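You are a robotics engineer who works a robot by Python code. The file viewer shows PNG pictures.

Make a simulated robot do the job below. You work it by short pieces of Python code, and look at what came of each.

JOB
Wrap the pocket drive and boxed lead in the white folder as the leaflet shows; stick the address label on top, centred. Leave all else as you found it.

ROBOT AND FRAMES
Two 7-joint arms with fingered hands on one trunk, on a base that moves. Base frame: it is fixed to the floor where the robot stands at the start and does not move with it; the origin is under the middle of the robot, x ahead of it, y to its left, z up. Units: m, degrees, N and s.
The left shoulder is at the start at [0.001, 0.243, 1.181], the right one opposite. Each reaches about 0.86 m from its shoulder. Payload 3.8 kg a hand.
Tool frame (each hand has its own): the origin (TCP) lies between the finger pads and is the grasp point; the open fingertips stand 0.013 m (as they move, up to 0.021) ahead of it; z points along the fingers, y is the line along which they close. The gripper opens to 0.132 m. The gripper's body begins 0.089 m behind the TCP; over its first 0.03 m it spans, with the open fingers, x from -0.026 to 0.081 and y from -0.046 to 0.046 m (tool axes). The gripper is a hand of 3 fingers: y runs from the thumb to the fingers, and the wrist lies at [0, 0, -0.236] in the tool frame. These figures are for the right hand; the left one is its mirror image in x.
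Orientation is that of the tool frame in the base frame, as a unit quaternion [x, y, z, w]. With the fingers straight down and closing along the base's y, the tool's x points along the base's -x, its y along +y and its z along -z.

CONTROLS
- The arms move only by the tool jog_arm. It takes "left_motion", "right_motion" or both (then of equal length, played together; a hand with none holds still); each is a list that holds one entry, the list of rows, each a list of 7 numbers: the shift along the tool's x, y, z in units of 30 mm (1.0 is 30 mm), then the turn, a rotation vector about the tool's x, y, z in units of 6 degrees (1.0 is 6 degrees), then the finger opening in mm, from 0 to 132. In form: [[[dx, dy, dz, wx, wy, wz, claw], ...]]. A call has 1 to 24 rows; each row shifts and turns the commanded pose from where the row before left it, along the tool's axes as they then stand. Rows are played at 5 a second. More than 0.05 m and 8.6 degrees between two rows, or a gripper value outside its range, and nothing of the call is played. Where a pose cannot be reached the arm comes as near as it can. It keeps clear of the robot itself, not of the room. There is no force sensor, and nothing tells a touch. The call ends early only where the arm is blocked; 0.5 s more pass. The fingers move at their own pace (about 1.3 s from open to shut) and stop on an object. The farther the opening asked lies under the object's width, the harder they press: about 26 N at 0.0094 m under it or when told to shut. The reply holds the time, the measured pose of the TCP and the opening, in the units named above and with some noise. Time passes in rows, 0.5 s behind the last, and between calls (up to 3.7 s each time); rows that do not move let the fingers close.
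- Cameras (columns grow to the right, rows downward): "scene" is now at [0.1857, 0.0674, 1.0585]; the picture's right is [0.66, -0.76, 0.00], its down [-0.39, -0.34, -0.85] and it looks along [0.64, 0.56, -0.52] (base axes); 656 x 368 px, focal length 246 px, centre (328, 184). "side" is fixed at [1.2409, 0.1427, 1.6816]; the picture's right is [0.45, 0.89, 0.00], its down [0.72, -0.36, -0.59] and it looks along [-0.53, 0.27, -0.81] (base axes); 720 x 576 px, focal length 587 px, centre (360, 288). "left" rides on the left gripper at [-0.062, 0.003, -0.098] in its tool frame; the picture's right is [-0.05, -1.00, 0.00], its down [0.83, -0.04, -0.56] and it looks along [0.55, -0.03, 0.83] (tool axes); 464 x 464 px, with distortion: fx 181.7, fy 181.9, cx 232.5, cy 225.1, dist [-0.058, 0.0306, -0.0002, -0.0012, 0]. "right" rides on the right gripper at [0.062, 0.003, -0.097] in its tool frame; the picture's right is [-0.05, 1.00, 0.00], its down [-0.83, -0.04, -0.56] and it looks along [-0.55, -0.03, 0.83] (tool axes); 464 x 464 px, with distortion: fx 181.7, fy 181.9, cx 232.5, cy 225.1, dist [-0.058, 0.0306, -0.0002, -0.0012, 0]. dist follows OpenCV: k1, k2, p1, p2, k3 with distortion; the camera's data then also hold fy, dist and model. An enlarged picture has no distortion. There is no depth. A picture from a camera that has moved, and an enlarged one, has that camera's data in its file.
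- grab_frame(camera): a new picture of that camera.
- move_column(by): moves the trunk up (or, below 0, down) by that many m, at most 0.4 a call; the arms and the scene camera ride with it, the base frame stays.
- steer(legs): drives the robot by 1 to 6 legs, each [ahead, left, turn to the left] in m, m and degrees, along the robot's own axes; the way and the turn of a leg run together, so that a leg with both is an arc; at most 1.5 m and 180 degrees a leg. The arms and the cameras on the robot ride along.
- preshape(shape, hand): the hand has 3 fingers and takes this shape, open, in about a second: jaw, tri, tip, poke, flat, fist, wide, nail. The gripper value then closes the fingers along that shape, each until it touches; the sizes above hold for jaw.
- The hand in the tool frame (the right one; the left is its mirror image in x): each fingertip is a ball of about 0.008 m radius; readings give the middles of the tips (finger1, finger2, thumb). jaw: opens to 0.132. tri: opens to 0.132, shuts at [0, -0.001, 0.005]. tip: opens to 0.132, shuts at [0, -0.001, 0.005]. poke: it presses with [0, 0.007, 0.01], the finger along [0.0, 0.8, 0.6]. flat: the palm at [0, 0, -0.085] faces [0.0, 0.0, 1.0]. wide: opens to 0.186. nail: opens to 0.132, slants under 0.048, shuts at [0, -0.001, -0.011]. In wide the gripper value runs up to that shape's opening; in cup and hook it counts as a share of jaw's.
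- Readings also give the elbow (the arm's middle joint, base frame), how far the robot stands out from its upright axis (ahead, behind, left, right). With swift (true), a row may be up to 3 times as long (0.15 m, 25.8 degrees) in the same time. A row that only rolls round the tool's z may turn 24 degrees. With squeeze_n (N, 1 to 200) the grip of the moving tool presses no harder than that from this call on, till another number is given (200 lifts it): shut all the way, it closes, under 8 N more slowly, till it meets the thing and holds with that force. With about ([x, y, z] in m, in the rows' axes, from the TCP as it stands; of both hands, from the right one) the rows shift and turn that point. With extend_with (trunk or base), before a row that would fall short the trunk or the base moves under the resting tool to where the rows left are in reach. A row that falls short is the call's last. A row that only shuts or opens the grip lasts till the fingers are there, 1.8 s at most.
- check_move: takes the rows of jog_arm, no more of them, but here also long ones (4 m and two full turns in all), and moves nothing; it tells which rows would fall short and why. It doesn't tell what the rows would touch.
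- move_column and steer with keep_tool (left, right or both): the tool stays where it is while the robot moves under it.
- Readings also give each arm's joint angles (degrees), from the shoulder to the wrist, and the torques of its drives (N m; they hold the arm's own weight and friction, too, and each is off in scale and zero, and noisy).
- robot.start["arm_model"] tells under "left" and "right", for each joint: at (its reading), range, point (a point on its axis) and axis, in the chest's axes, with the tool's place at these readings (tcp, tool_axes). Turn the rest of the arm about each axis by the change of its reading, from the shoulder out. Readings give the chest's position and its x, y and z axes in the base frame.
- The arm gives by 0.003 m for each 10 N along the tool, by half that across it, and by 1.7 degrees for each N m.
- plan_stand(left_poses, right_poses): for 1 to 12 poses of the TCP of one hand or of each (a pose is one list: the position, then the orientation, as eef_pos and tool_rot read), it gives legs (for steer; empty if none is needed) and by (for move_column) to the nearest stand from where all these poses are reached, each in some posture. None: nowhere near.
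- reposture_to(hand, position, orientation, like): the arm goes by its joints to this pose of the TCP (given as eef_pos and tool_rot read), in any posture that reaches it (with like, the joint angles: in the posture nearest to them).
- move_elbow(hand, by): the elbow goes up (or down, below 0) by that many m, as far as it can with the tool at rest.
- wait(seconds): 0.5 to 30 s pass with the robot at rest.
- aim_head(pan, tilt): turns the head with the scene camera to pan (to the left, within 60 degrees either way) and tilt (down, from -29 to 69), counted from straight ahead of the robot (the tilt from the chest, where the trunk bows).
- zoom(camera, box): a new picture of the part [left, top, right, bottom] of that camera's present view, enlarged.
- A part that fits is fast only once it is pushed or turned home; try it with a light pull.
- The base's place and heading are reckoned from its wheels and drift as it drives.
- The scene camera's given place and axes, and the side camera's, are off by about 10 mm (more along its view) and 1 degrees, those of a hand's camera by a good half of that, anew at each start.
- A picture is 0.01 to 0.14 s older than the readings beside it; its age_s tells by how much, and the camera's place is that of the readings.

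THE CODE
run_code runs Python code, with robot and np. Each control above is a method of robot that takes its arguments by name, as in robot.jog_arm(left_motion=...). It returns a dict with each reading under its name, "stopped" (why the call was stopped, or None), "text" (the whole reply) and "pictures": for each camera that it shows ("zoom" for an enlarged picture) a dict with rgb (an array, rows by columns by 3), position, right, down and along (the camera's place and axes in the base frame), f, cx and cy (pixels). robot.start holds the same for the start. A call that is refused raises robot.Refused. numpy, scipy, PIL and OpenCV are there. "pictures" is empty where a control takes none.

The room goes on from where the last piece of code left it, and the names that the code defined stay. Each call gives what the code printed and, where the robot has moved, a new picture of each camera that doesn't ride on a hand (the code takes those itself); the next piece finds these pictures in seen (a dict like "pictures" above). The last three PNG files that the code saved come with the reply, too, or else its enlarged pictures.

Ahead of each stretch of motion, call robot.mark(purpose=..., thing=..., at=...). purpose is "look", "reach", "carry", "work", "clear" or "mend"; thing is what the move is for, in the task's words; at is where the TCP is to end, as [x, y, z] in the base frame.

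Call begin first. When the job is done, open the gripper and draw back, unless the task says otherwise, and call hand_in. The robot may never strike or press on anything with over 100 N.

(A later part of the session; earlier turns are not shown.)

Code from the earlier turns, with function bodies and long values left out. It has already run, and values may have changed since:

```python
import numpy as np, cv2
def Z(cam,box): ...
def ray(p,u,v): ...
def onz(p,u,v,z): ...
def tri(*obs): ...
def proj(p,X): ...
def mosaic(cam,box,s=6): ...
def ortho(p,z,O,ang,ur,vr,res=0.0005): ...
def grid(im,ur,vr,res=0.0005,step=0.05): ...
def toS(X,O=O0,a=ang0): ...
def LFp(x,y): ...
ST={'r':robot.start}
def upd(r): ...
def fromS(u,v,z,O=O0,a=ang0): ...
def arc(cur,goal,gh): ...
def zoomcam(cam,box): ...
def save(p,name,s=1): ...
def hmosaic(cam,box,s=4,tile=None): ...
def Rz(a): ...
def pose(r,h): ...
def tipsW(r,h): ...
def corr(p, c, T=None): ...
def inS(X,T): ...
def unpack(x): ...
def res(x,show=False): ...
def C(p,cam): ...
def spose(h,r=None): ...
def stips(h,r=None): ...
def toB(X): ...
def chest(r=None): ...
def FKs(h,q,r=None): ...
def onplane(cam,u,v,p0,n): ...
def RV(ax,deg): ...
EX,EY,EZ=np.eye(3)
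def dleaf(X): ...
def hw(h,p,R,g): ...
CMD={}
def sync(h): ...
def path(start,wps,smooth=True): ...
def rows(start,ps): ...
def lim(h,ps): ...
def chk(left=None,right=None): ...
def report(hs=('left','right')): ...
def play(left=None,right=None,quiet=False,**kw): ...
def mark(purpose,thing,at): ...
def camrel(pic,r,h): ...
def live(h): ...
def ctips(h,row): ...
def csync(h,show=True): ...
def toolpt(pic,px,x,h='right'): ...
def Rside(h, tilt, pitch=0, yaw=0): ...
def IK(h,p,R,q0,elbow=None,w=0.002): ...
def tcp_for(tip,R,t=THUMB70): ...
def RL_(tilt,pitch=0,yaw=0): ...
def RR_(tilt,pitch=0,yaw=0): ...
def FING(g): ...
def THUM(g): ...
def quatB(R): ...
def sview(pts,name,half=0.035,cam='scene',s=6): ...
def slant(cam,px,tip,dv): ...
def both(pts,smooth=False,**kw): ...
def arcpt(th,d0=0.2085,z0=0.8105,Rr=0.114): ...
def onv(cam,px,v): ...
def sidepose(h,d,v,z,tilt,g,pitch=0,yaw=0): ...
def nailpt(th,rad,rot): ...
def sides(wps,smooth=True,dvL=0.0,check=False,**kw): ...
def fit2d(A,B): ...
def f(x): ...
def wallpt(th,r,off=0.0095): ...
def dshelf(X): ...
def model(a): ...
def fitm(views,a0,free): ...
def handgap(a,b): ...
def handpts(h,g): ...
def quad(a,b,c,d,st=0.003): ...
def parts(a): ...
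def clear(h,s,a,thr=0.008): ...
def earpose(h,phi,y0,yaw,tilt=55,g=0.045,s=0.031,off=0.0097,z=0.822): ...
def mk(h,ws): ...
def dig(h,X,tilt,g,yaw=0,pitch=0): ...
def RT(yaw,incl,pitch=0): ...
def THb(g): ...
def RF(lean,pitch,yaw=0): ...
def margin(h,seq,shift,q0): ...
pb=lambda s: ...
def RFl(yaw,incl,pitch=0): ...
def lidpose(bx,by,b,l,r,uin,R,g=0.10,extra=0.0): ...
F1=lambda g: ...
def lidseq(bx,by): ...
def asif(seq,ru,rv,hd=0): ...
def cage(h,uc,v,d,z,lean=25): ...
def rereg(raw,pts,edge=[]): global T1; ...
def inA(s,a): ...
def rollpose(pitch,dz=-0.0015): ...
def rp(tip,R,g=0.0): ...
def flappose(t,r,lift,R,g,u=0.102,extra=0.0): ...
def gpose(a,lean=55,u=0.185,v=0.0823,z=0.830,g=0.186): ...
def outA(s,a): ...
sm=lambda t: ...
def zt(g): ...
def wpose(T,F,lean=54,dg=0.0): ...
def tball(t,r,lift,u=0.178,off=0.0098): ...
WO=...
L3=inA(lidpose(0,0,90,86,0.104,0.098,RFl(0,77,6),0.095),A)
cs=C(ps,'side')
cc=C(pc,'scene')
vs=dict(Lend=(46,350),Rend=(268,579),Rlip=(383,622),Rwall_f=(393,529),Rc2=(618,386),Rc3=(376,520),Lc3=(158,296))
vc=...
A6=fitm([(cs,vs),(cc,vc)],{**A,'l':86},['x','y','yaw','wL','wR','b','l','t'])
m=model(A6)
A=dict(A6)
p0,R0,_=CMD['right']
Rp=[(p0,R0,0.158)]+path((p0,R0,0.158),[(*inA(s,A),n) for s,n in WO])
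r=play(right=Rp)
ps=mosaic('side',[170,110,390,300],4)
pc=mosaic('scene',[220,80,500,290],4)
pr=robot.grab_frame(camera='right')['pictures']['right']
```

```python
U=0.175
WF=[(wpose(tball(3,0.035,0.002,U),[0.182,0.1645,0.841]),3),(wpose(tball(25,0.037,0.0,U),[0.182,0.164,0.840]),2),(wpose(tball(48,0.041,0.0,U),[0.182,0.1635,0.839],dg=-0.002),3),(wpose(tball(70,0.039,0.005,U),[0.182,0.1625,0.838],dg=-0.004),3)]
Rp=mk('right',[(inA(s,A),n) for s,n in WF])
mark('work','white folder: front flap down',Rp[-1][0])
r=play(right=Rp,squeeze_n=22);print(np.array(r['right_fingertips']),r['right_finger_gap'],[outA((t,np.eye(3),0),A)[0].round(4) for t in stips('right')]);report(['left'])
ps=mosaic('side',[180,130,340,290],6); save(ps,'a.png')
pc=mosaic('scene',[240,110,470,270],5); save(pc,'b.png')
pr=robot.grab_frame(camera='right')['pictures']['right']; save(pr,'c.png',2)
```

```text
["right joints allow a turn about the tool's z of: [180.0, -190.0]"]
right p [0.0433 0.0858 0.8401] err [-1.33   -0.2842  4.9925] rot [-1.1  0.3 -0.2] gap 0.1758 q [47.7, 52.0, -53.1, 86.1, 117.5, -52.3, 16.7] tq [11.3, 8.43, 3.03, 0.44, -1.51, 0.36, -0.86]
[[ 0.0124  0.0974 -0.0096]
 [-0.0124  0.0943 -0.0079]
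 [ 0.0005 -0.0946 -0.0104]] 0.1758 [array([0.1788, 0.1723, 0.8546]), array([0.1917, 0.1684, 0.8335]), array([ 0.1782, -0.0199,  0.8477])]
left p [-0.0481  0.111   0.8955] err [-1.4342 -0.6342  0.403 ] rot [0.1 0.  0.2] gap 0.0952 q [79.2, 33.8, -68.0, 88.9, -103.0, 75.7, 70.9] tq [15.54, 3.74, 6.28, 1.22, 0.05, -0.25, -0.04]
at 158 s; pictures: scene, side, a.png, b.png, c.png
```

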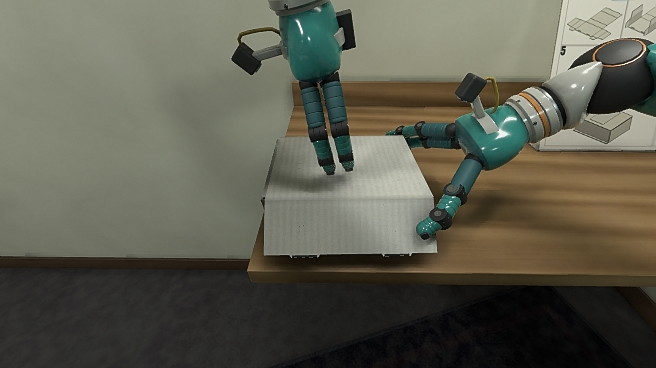

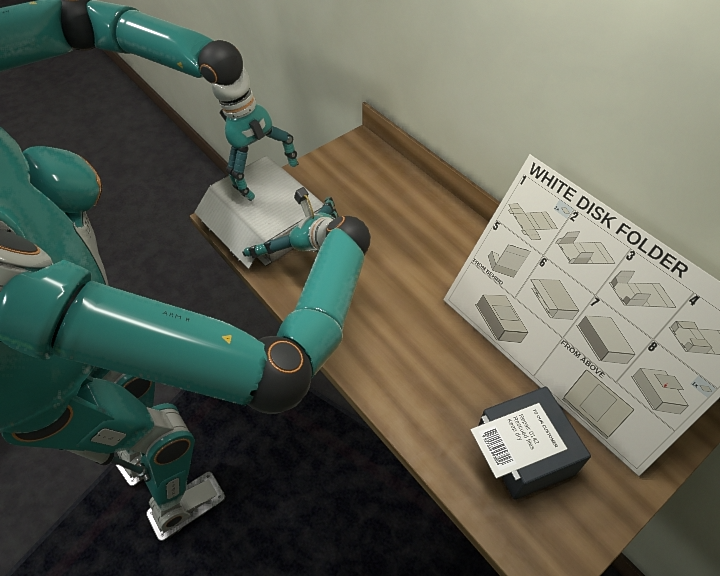

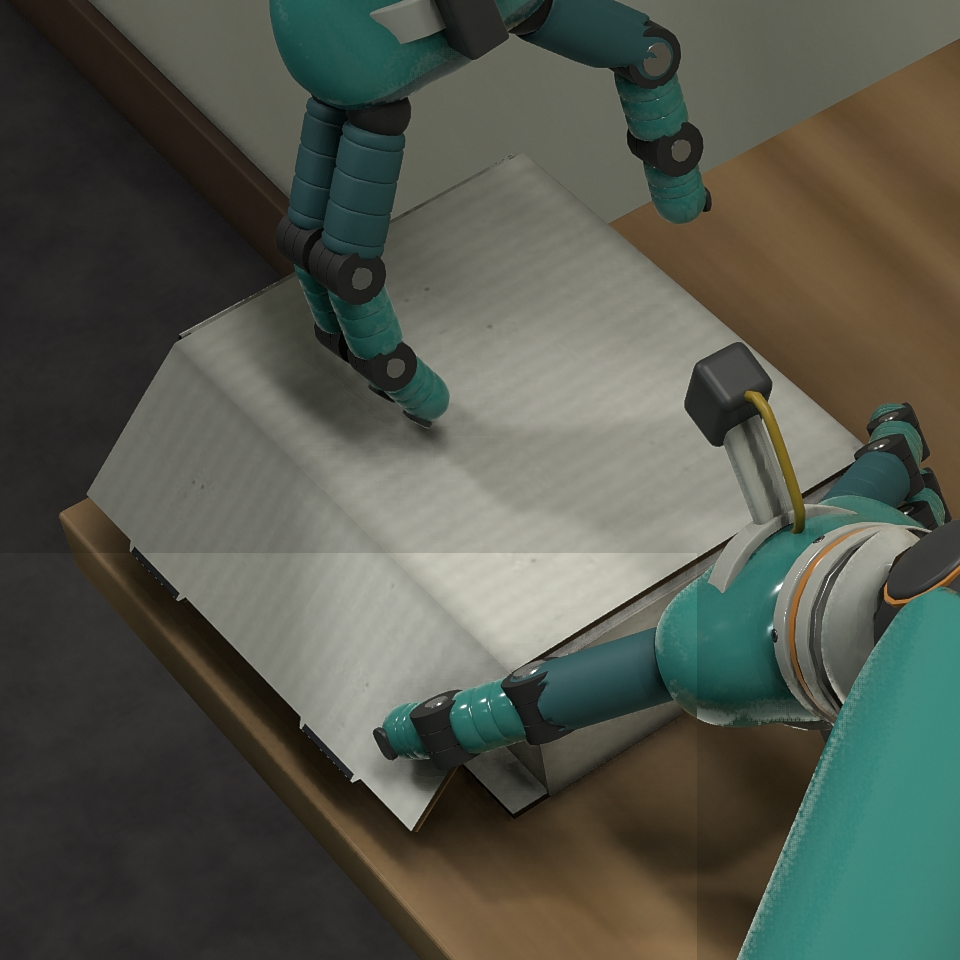

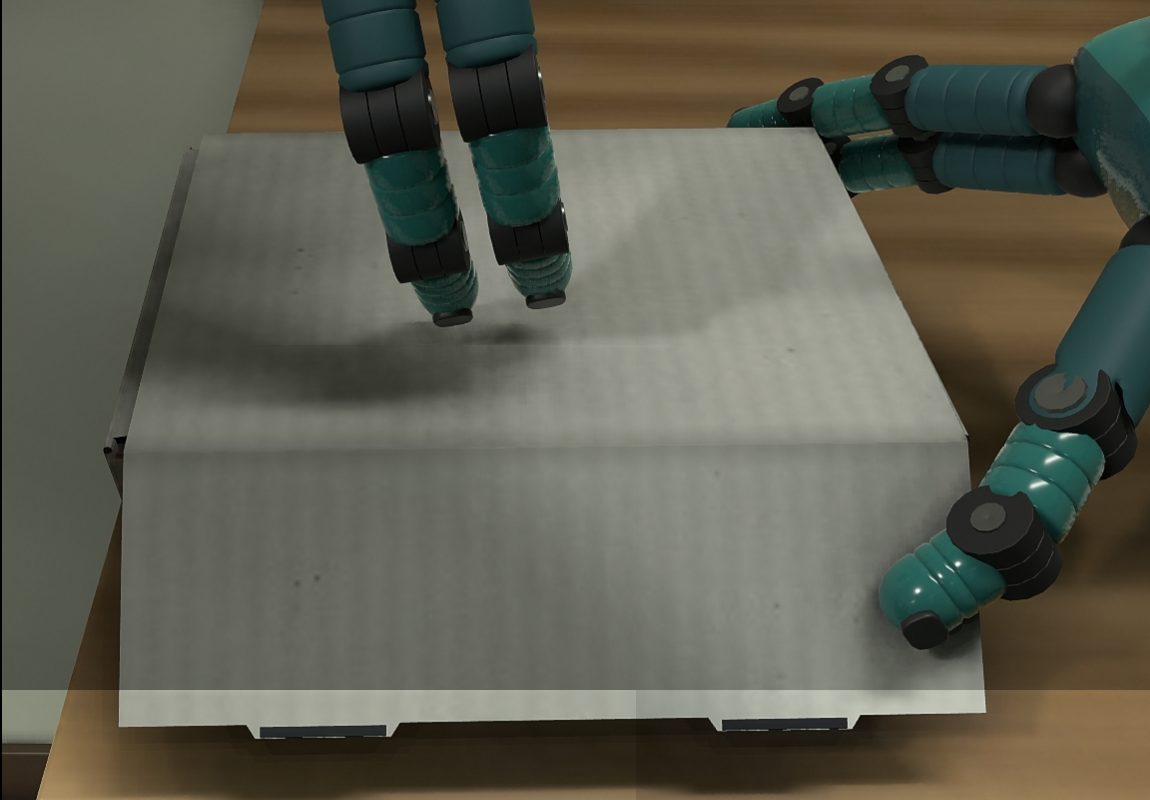

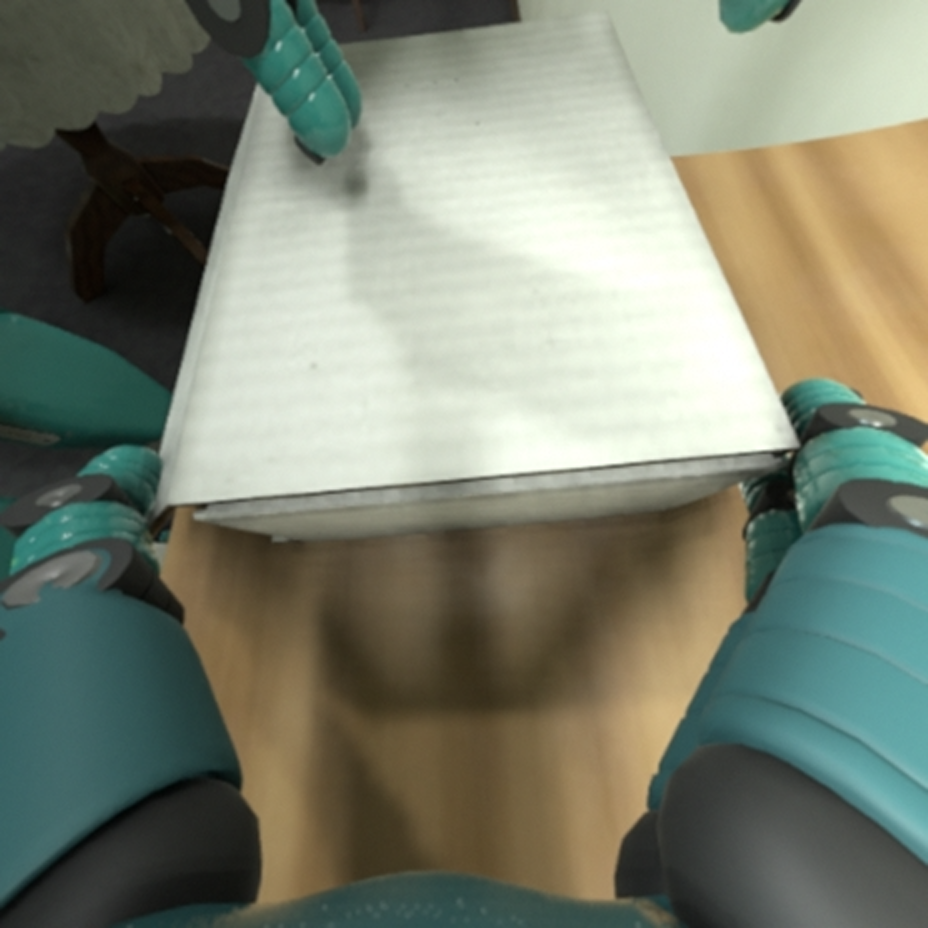

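```python
g_=robot.grab_frame(camera='scene');print([k for k in g_.keys()]);print(g_['text'][:1500])
print(ST['r']['text'])
cs=C(ps,'side');cc=C(pc,'scene')
vs=dict(Lend=(88,495),Rend=(416,830),Rlip=(513,813),Lc3=(178,342),Lc2=(522,156))
vc=dict(Lwall_f=(109,451),Lend=(120,726),Rend=(986,712),Lc3=(125,452),Rc3=(967,440),Lwall_b=(192,150),Lc2=(204,138),Rc2=(812,130))
A7=fitm([(cs,vs),(cc,vc)],{**A,'l':88,'t':50},['x','y','yaw','wL','b','l','t'])
```

```text
['stopped', 'text', 'taken', 'pictures']
taken
time_s: 157.6
left_eef_pos: [0.3917, 0.3584, 0.8955]
left_tool_rot: [0.984, 0.126, 0.105, -0.067]
left_finger_gap: 0.0952
left_shape: jaw
left_fingertips: [[-0.0113, 0.0555, 0.006], [0.012, 0.056, 0.0048], [0.0, -0.0575, 0.0038]]
left_joint angles: [79.2, 33.8, -68.0, 88.9, -103.0, 75.7, 70.9]
left_joint torques: [15.54, 3.74, 6.28, 1.22, 0.05, -0.25, -0.04]
left_elbow: [0.1146, 0.1332, 1.1304]
right_eef_pos: [0.4864, 0.3548, 0.8401]
right_tool_rot: [-0.094, 0.885, -0.055, -0.453]
right_finger_gap: 0.1758
right_shape: wide
right_fingertips: [[0.0124, 0.0974, -0.0096], [-0.0124, 0.0943, -0.0079], [0.0005, -0.0946, -0.0104]]
right_joint angles: [47.7, 52.0, -53.1, 86.1, 117.5, -52.3, 16.7]
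right_joint torques: [11.3, 8.43, 3.03, 0.44, -1.51, 0.36, -0.86]
right_elbow: [0.8881, 0.199, 1.0393]
right joints allow a turn about the tool's z of: [180.0, -190.0]
trunk travel left (down, up): [-0.481, 0.0]
robot x, y, heading: [0.4998, -0.1191, 103.4]
stands out: [0.57, 0.28, 0.379, 0.524]
chest position: [0.503, -0.1368, 1.1828]
chest axes: [[-0.226, 0.9666, -0.1207], [-0.9737, -0.2277, -0.0004], [-0.0278, 0.1174, 0.9927]]
head pan, tilt: [0.1, 39.9]
{'x': -0.1308, 'y': 0.0079, 'yaw': 1.8, 'wL': 84.5, 'wR': 87.1, 'eL': 87.9, 'eR': 90.2, 'fL': 71.2, 'fR': 71.9, 'b': 89.6, 'l': 90.4, 't': 41.4} max res 2.6
at 158 s; pictures: none, as the robot has not moved
```

```python
A=dict(A7)
p0,R0,_=CMD['right']
up=p0+np.array([0.003,0,0.004])
Rp=[(up,R0,0.181)]+[(up,R0,0.170),(up,R0,0.158),(up,R0,0.158)]
r=play(right=Rp,squeeze_n=26);print(np.array(r['right_fingertips']),r['right_finger_gap'],[outA((t,np.eye(3),0),A)[0].round(4) for t in stips('right')])
ps=mosaic('side',[180,130,340,290],6); save(ps,'a.png')
pc=mosaic('scene',[240,110,470,270],5); save(pc,'b.png')
save(hmosaic('right',[0,130,464,330],3),'c.png')
```

```text
["right joints allow a turn about the tool's z of: [180.0, -190.0]"]
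right p [0.0476 0.0859 0.8408] err [ 0.0103 -0.174   1.6925] rot [-0.6  0.3 -0.2] gap 0.1732 q [47.6, 52.5, -52.6, 86.3, 117.6, -52.8, 16.1] tq [13.63, 6.63, 4.76, 0.92, -0.46, 0.81, -0.44]
[[ 0.0117  0.094  -0.0076]
 [-0.012   0.0933 -0.0071]
 [ 0.0003 -0.0956 -0.0104]] 0.1732 [array([0.182 , 0.1694, 0.8544]), array([0.1954, 0.1681, 0.8349]), array([ 0.1824, -0.0204,  0.8474])]
at 159 s; pictures: scene, side, a.png, b.png, c.png
```

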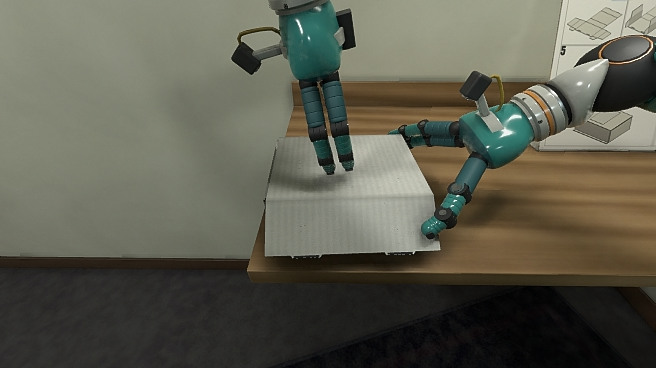

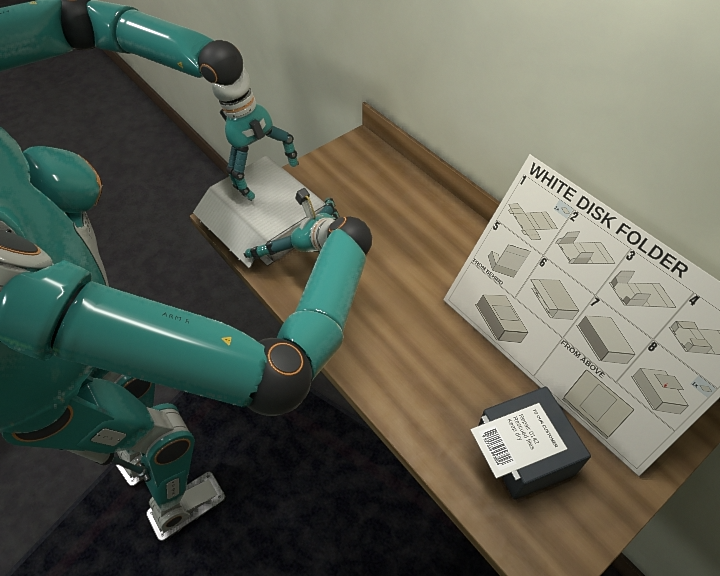

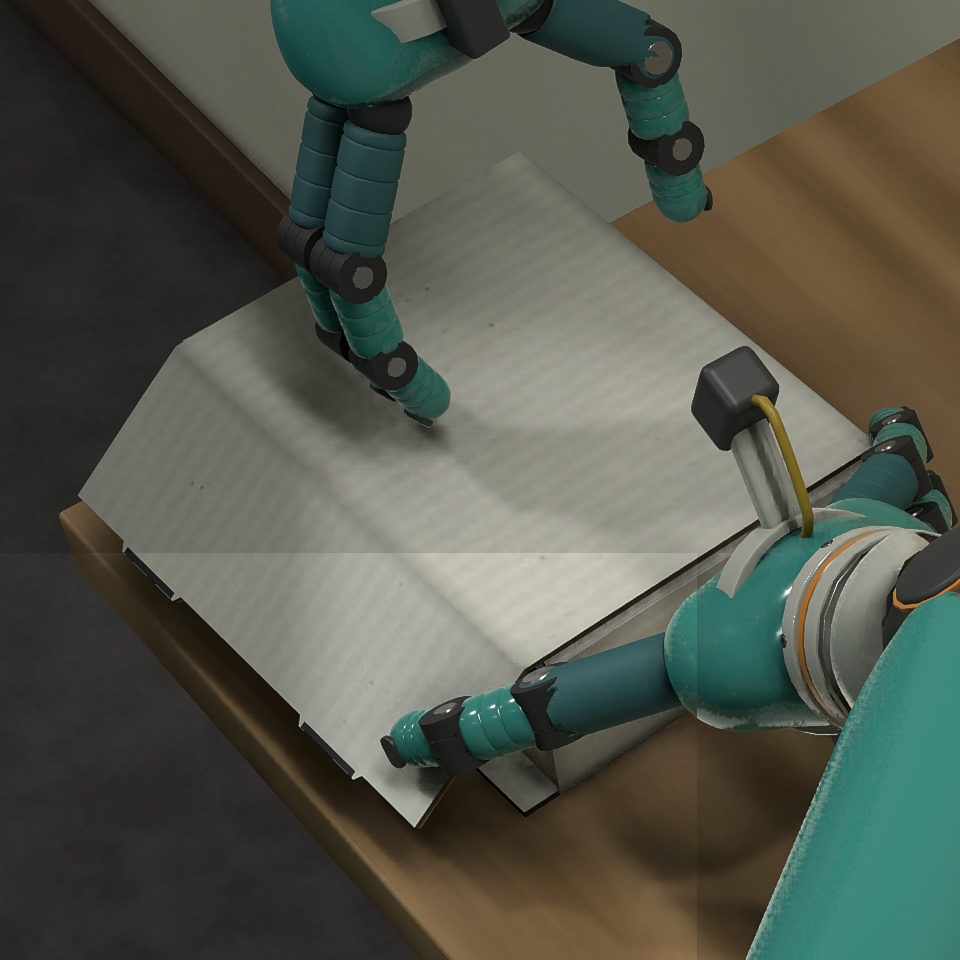

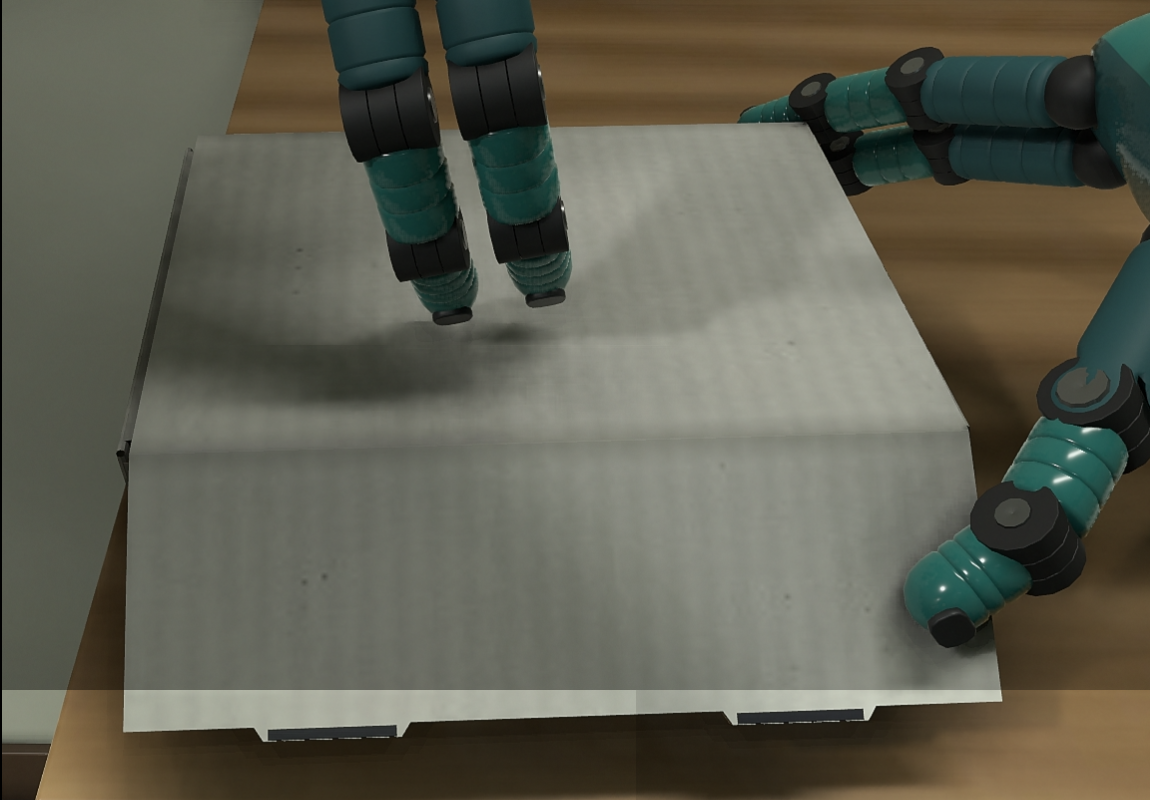

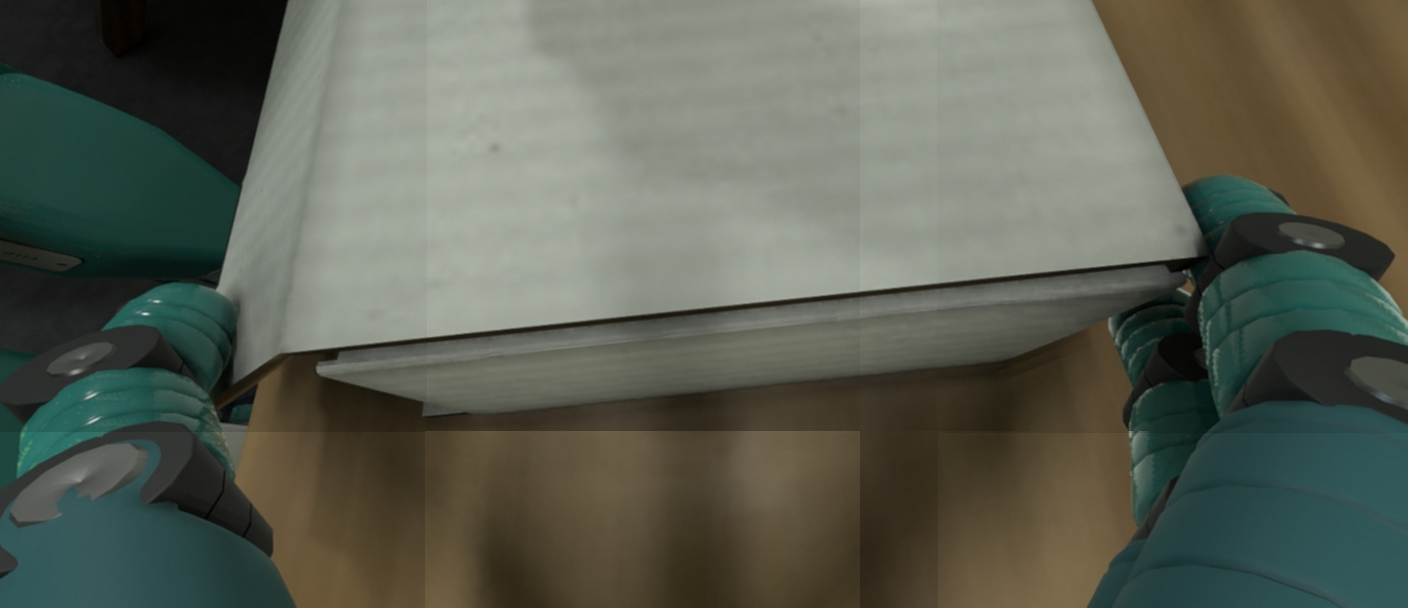

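```python
cs=C(ps,'side');cc=C(pc,'scene')
vs=dict(Lend=(80,496),Rend=(418,827),Rlip=(525,813),Lc3=(177,345),Lc2=(518,153),Rc2=(866,447),Rc3=(523,672))
vc=dict(Lwall_f=(121,454),Lend=(124,732),Rend=(1002,701),Lc3=(130,456),Rc3=(969,430),Lwall_b=(191,150),Lc2=(198,139),Rc2=(807,125))
A=fitm([(cs,vs),(cc,vc)],{**A,'t':38},['x','y','yaw','wL','b','l','t'])
m=model(A)
for c,px in ((cs,vs),(cc,vc)): print({k:(proj(c,m[k])-v).round(1) for k,v in px.items()})
print('right',[outA((t,np.eye(3),0),A)[0].round(4) for t in stips('right')]);print('left',[outA((t,np.eye(3),0),A)[0].round(4) for t in stips('left')])
def lbridge(Fc,T,incl=80):
    Fc=np.array(Fc,float);T=np.array(T,float);d=np.linalg.norm(Fc-T);y=(Fc-T)/d;g=d-0.0165
    h=np.cross(EZ,y);h/=np.linalg.norm(h)      # horizontal, across the closing line
    if h[0]<0:h=-h
    dn=np.cross(h,y);dn*=-np.sign(dn[2]);z=dn*np.sin(np.radians(incl))+h*np.cos(np.radians(incl))
    R=np.array([np.cross(y,z),y,z]).T
    return ((Fc+T)/2-z*0.0045,R,g)
LB0=lbridge([0.096,0.054,0.884],[0.150,0.166,0.874])
LB=lbridge([0.098,0.052,0.881],[0.160,0.1615,0.852])
TW=np.array([0.0003,-0.0965,-0.0104])
def rpush(tip,yaw,phi,lean=54): 
    R=RV(EZ,yaw)@RV(EX,phi)@RF(lean,0);return (np.array(tip)-R@TW,R,0.176)
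RP0=rpush([0.181,-0.0225,0.845],-12,-1)
RPs=[(rpush(tball(50,0.047,0.0,0.178,0.009),-19,0),3),(rpush(tball(62,0.047,0.002,0.178,0.008),-20,0),2),(rpush(tball(73,0.043,0.006,0.178,0.007),-20,0),3)]
a={**A,'l':88,'wL':88,'fL':92,'fR':92}
for s in (LB0,LB): print(s[0].round(3),round(s[2],3),clear('left',inA(s,A),a,0.012),[ (s[0]+s[1]@np.array([x,s[2]/2+0.008,0.005])).round(4) for x in (-0.012,0.012)])
Lp=mk('left',[(inA(LB0,A),4),(inA(LB,A),3)])
Rp=mk('right',[(inA(RP0,A),7)]+[(inA(s,A),n) for s,n in RPs])
Rp=[(p,R,0.176) for p,R,g in Rp]
print(lim('left',Lp),lim('right',Rp),[round(handgap(Lp[min(i,6)],Rp[i]),3) for i in range(len(Rp))]);chk(left=Lp+[Lp[-1]]*8,right=Rp)
```

```text
{'x': -0.1306, 'y': 0.009, 'yaw': 3.0, 'wL': 86.0, 'wR': 87.1, 'eL': 87.9, 'eR': 90.2, 'fL': 71.2, 'fR': 71.9, 'b': 90.0, 'l': 89.7, 't': 37.7} max res 5.0
{'Lend': array([ 0.1, -0.5]), 'Rend': array([-1.7, -0.6]), 'Rlip': array([-0.5, -1.1]), 'Lc3': array([-0.6,  2.5]), 'Lc2': array([-3.1,  2.4]), 'Rc2': array([5. , 0.8]), 'Rc3': array([ 0.5, -2.2])}
{'Lwall_f': array([0.8, 0.3]), 'Lend': array([ 0.8, -0.8]), 'Rend': array([-1.3, -0. ]), 'Lc3': array([ 0.2, -1. ]), 'Rc3': array([-0.7,  1.5]), 'Lwall_b': array([-1.1,  0. ]), 'Lc2': array([0.1, 0.3]), 'Rc2': array([0.9, 1.6])}
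right [array([0.1836, 0.1665, 0.8544]), array([0.197 , 0.1649, 0.8349]), array([ 0.1803, -0.0233,  0.8474])]
left [array([0.0735, 0.0488, 0.8817]), array([0.0959, 0.0472, 0.888 ]), array([0.086 , 0.1605, 0.8981])]
[0.122 0.111 0.883] 0.108 {'back': (9.6, 36), 'lid': (5.4, 18)} [array([0.0855, 0.0591, 0.8814]), array([0.1069, 0.0492, 0.8856])]
[0.129 0.108 0.871] 0.113 {'flapR': (10.5, 38), 'back': (2.8, 36), 'lid': (2.4, 18)} [array([0.0876, 0.0575, 0.8784]), array([0.1087, 0.0467, 0.8825])]
(np.float64(0.0133), np.float64(6.73), 7) (np.float64(0.0057), np.float64(2.36), 15) [np.float64(0.067), np.float64(0.053), np.float64(0.041), np.float64(0.032), np.float64(0.029), np.float64(0.027), np.float64(0.028), np.float64(0.034), np.float64(0.042), np.float64(0.048), np.float64(0.051), np.float64(0.053), np.float64(0.053), np.float64(0.053), np.float64(0.053)]
every row is in reach
left fingertips at the last pose, as now bent (base frame): [[0.41, 0.324, 0.875], [0.433, 0.319, 0.88], [0.446, 0.429, 0.854]]
right fingertips at the last pose, as now bent (base frame): [[0.517, 0.469, 0.84], [0.53, 0.467, 0.82], [0.513, 0.278, 0.831]]
at 159 s; pictures: scene, side
```

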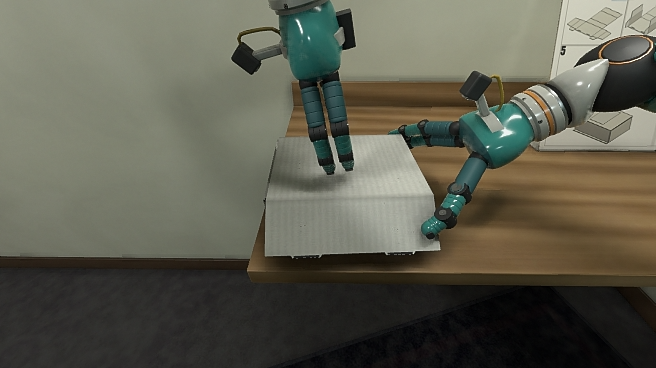

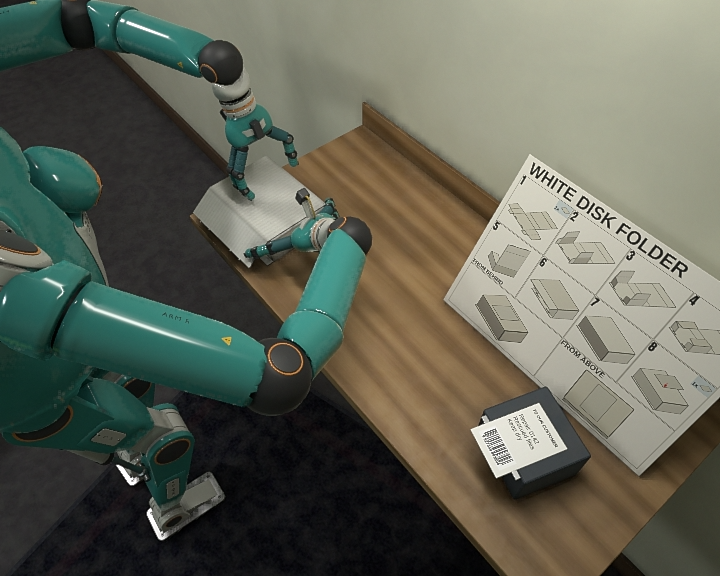

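```python
LB0=lbridge([0.096,0.054,0.885],[0.146,0.167,0.875])
LB=lbridge([0.098,0.052,0.8815],[0.157,0.1615,0.852])
Lp=mk('left',[(inA(LB0,A),4),(inA(LB,A),3)])
print([round(handgap(s,(CMD['right'][0],CMD['right'][1],0.16)),3) for s in Lp])
RP0=rpush([0.180,-0.0235,0.844],-12,-0.5)
Rp=[CMD['right']]*7+[(p,R,0.176) for p,R,g in mk('right',[(inA(RP0,A),3)]+[(inA(s,A),n) for s,n in RPs])]
print(lim('right',Rp))
mark('work','white folder: front flap down',Rp[-1][0])
r=play(left=Lp,right=Rp);print(np.array(r['right_fingertips']),r['right_finger_gap'])
print('right',[outA((t,np.eye(3),0),A)[0].round(4) for t in stips('right')]);print('left',[outA((t,np.eye(3),0),A)[0].round(4) for t in stips('left')])
ps=mosaic('side',[180,130,340,290],6); save(ps,'a.png')
pc=mosaic('scene',[240,110,470,270],5); save(pc,'b.png')
save(hmosaic('right',[0,130,300,330],4),'c.png')
```

```text
[np.float64(0.065), np.float64(0.049), np.float64(0.035), np.float64(0.022), np.float64(0.014), np.float64(0.006), np.float64(-0.0)]
(np.float64(0.0055), np.float64(2.84), 18)
["left joints allow a turn about the tool's z of: [190.0, -150.0]", "right joints allow a turn about the tool's z of: [180.0, -200.0]"]
left p [-0.0054  0.1203  0.8704] err [-0.3554  1.7129 -0.662 ] rot [0.3 0.2 0.6] gap 0.1111 q [88.6, 6.5, -69.7, 34.3, -86.8, 92.5, 20.5] tq [16.12, 1.0, 3.62, 1.94, 1.19, 0.59, -0.19]
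right p [0.0722 0.0957 0.8246] err [ 0.1791 -3.0627 -0.9698] rot [-0.5  0.1  0.5] gap 0.177 q [42.2, 57.6, -53.4, 94.0, 110.7, -37.0, 29.9] tq [14.56, 7.79, 6.01, 0.97, -0.24, 2.31, 0.05]
[[ 0.0121  0.0952 -0.0077]
 [-0.0117  0.0945 -0.0077]
 [-0.0006 -0.0989 -0.0116]] 0.177
right [array([0.2343, 0.1713, 0.838 ]), array([0.2472, 0.1658, 0.8188]), array([ 0.1795, -0.0152,  0.8319])]
left [array([0.0884, 0.0585, 0.8782]), array([0.1089, 0.0484, 0.8817]), array([0.1575, 0.1674, 0.852 ])]
at 163 s; pictures: scene, side, a.png, b.png, c.png
```

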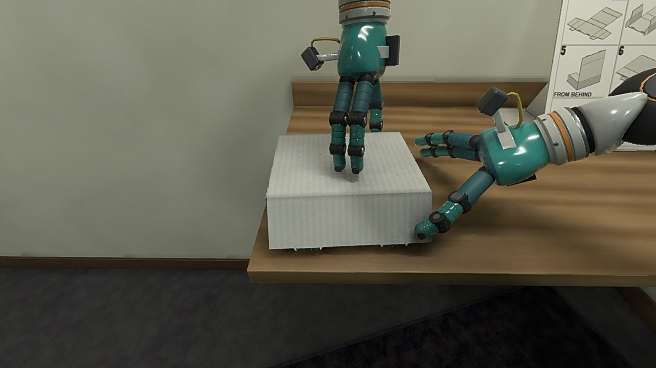

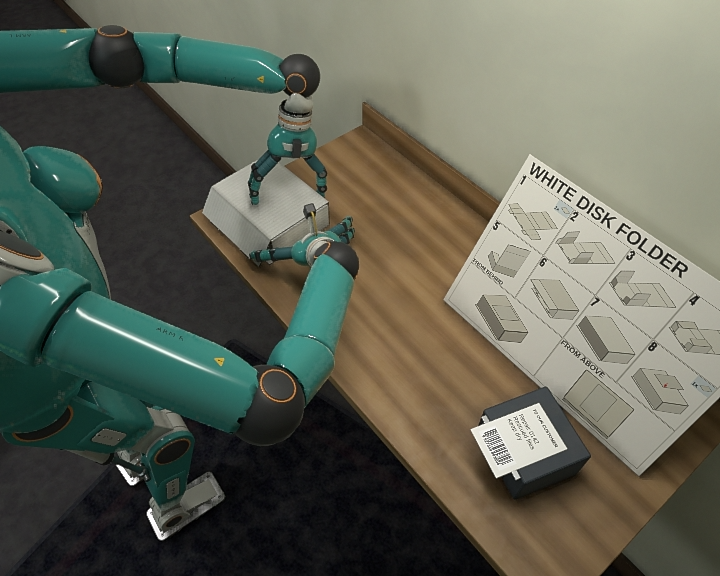

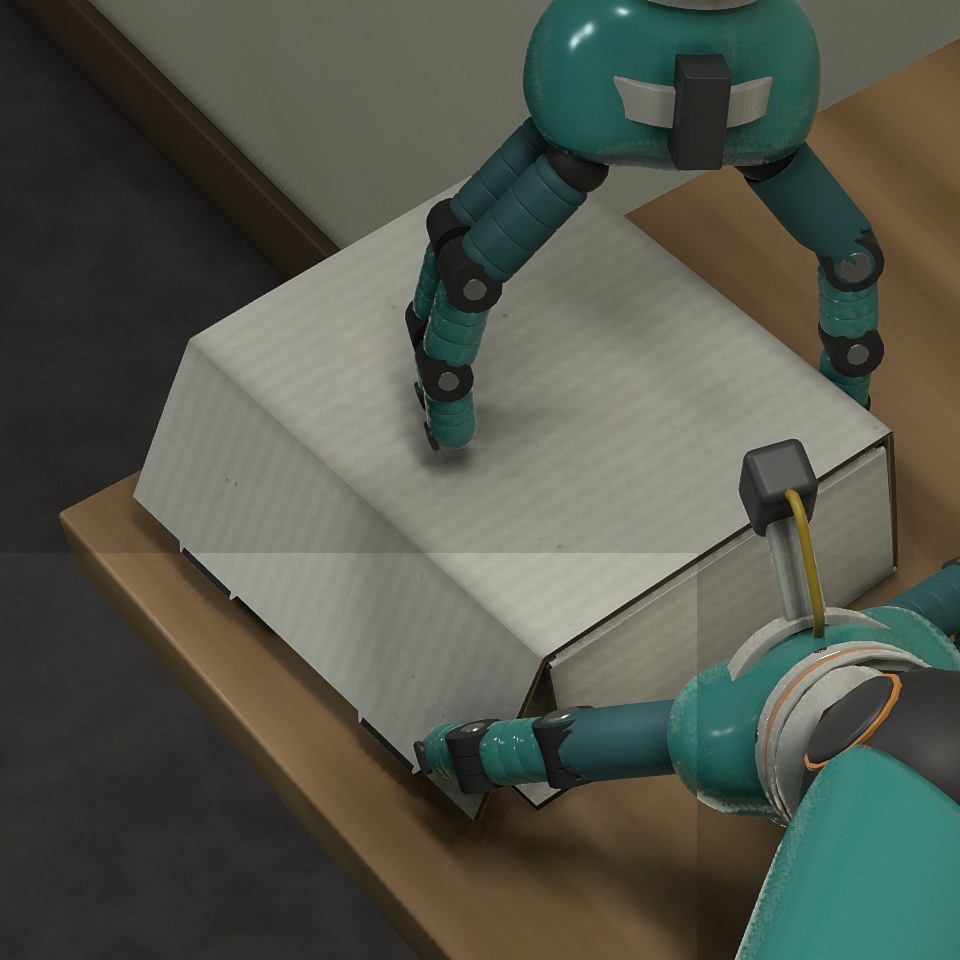

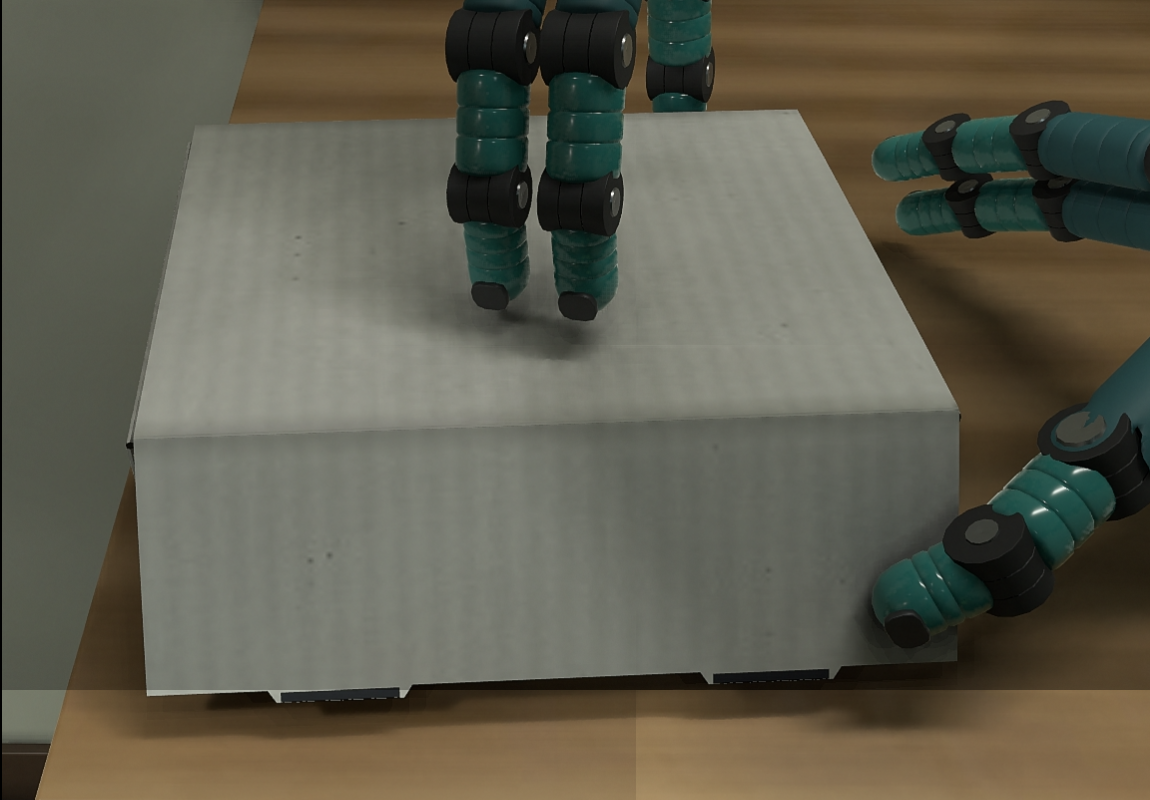

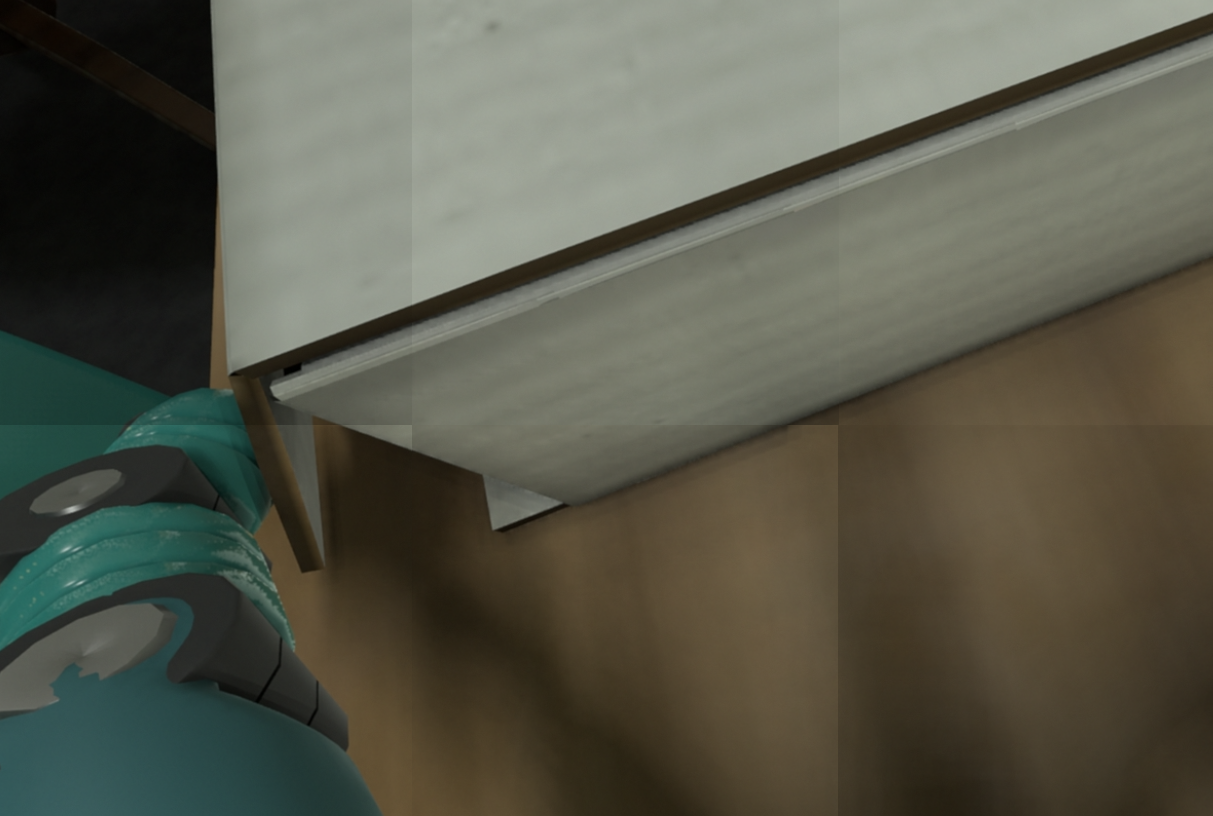

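```python
cs=C(ps,'side');cc=C(pc,'scene')
vs=dict(Lend=(134,495),Rend=(478,819),Rlip=(538,806),Lc3=(189,343),Rc2=(888,436),Rc3=(546,661),Rback=(893,568),Rwall_f=(555,665))
vc=dict(Lwall_f=(130,446),Lend=(147,695),Rend=(957,660),Lc3=(134,442),Rc3=(958,412),Lc2=(195,129),Rc2=(798,112))
A=fitm([(cs,vs),(cc,vc)],{**A,'t':58},['x','y','yaw','wL','wR','b','l','t'])
m=model(A)
for c,px in ((cs,vs),(cc,vc)): print({k:(proj(c,m[k])-v).round(1) for k,v in px.items()})
bl=lambda t:outA((t,np.eye(3),0),A)[0].round(4)
print({k:bl(m[k]) for k in ('Lc3','Rc3','Rend')})
print('right',[bl(t) for t in stips('right')],'cmd thumb',bl(CMD['right'][0]+CMD['right'][1]@TW));print('left',[bl(t) for t in stips('left')])
```

```text
{'x': -0.1312, 'y': 0.013, 'yaw': 3.7, 'wL': 87.1, 'wR': 86.5, 'eL': 87.9, 'eR': 90.2, 'fL': 71.2, 'fR': 71.9, 'b': 87.7, 'l': 92.3, 't': 53.6} max res 2.6
{'Lend': array([0.9, 2. ]), 'Rend': array([-1.7, -0.1]), 'Rlip': array([ 0.5, -1.7]), 'Lc3': array([ 2.1, -0.8]), 'Rc2': array([-1.6, -1.9]), 'Rc3': array([-1.3, -1.5]), 'Rback': array([ 0.3, -1.8]), 'Rwall_f': array([-2. ,  2.1])}
{'Lwall_f': array([-0. , -0.4]), 'Lend': array([2. , 0.4]), 'Rend': array([-0.4, -0.1]), 'Lc3': array([ 1.8, -0.8]), 'Rc3': array([-0.5, -0.5]), 'Lc2': array([0.6, 1.7]), 'Rc2': array([-0.4,  2.6])}
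{'Lc3': array([-0.    ,  0.0125,  0.864 ]), 'Rc3': array([0.1924, 0.0125, 0.864 ]), 'Rend': array([ 0.1924, -0.0227,  0.8155])}
right [array([0.2358, 0.1656, 0.838 ]), array([0.2486, 0.1599, 0.8188]), array([ 0.1787, -0.0203,  0.8319])] cmd thumb [ 0.1773 -0.0143  0.8319]
left [array([0.0885, 0.0546, 0.8782]), array([0.1089, 0.0442, 0.8817]), array([0.1589, 0.1626, 0.852 ])]
at 163 s; pictures: none, as the robot has not moved
```

```python
s1=inA(rpush([0.1765,-0.0015,0.8315],-20,0),A)
Rp=mk('right',[(s1,4)])
r=play(right=Rp);report(['left'])
print('right',[bl(t) for t in stips('right')],'cmd thumb',bl(CMD['right'][0]+CMD['right'][1]@TW));print('left',[bl(t) for t in stips('left')])
ps=mosaic('side',[180,130,340,290],6); save(ps,'a.png')
pc=mosaic('scene',[240,110,470,270],5); save(pc,'b.png')
save(hmosaic('right',[0,130,300,330],4),'c.png')
```

```text
["right joints allow a turn about the tool's z of: [180.0, -200.0]"]
right p [0.0694 0.1091 0.8223] err [ 0.1384 -2.6203 -2.8443] rot [ 0.  -0.   0.7] gap 0.1758 q [44.2, 56.2, -54.2, 90.9, 112.3, -37.9, 27.4] tq [17.24, 7.16, 7.24, 1.22, 0.25, 2.77, 0.29]
left p [-0.0065  0.1212  0.871 ] err [-1.3863  2.5715 -0.062 ] rot [0.5 0.3 0.9] gap 0.1112 q [88.7, 6.9, -69.7, 34.9, -87.0, 92.3, 20.9] tq [15.06, 0.21, 3.82, 2.54, 1.59, 1.11, -0.23]
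right [array([0.2324, 0.1795, 0.8367]), array([0.2454, 0.1742, 0.8174]), array([ 0.1774, -0.0057,  0.8283])] cmd thumb [ 0.1765 -0.0015  0.8315]
left [array([0.0878, 0.0553, 0.8786]), array([0.1082, 0.045 , 0.8821]), array([0.1575, 0.1616, 0.8524])]
at 164 s; pictures: scene, side, a.png, b.png, c.png
```

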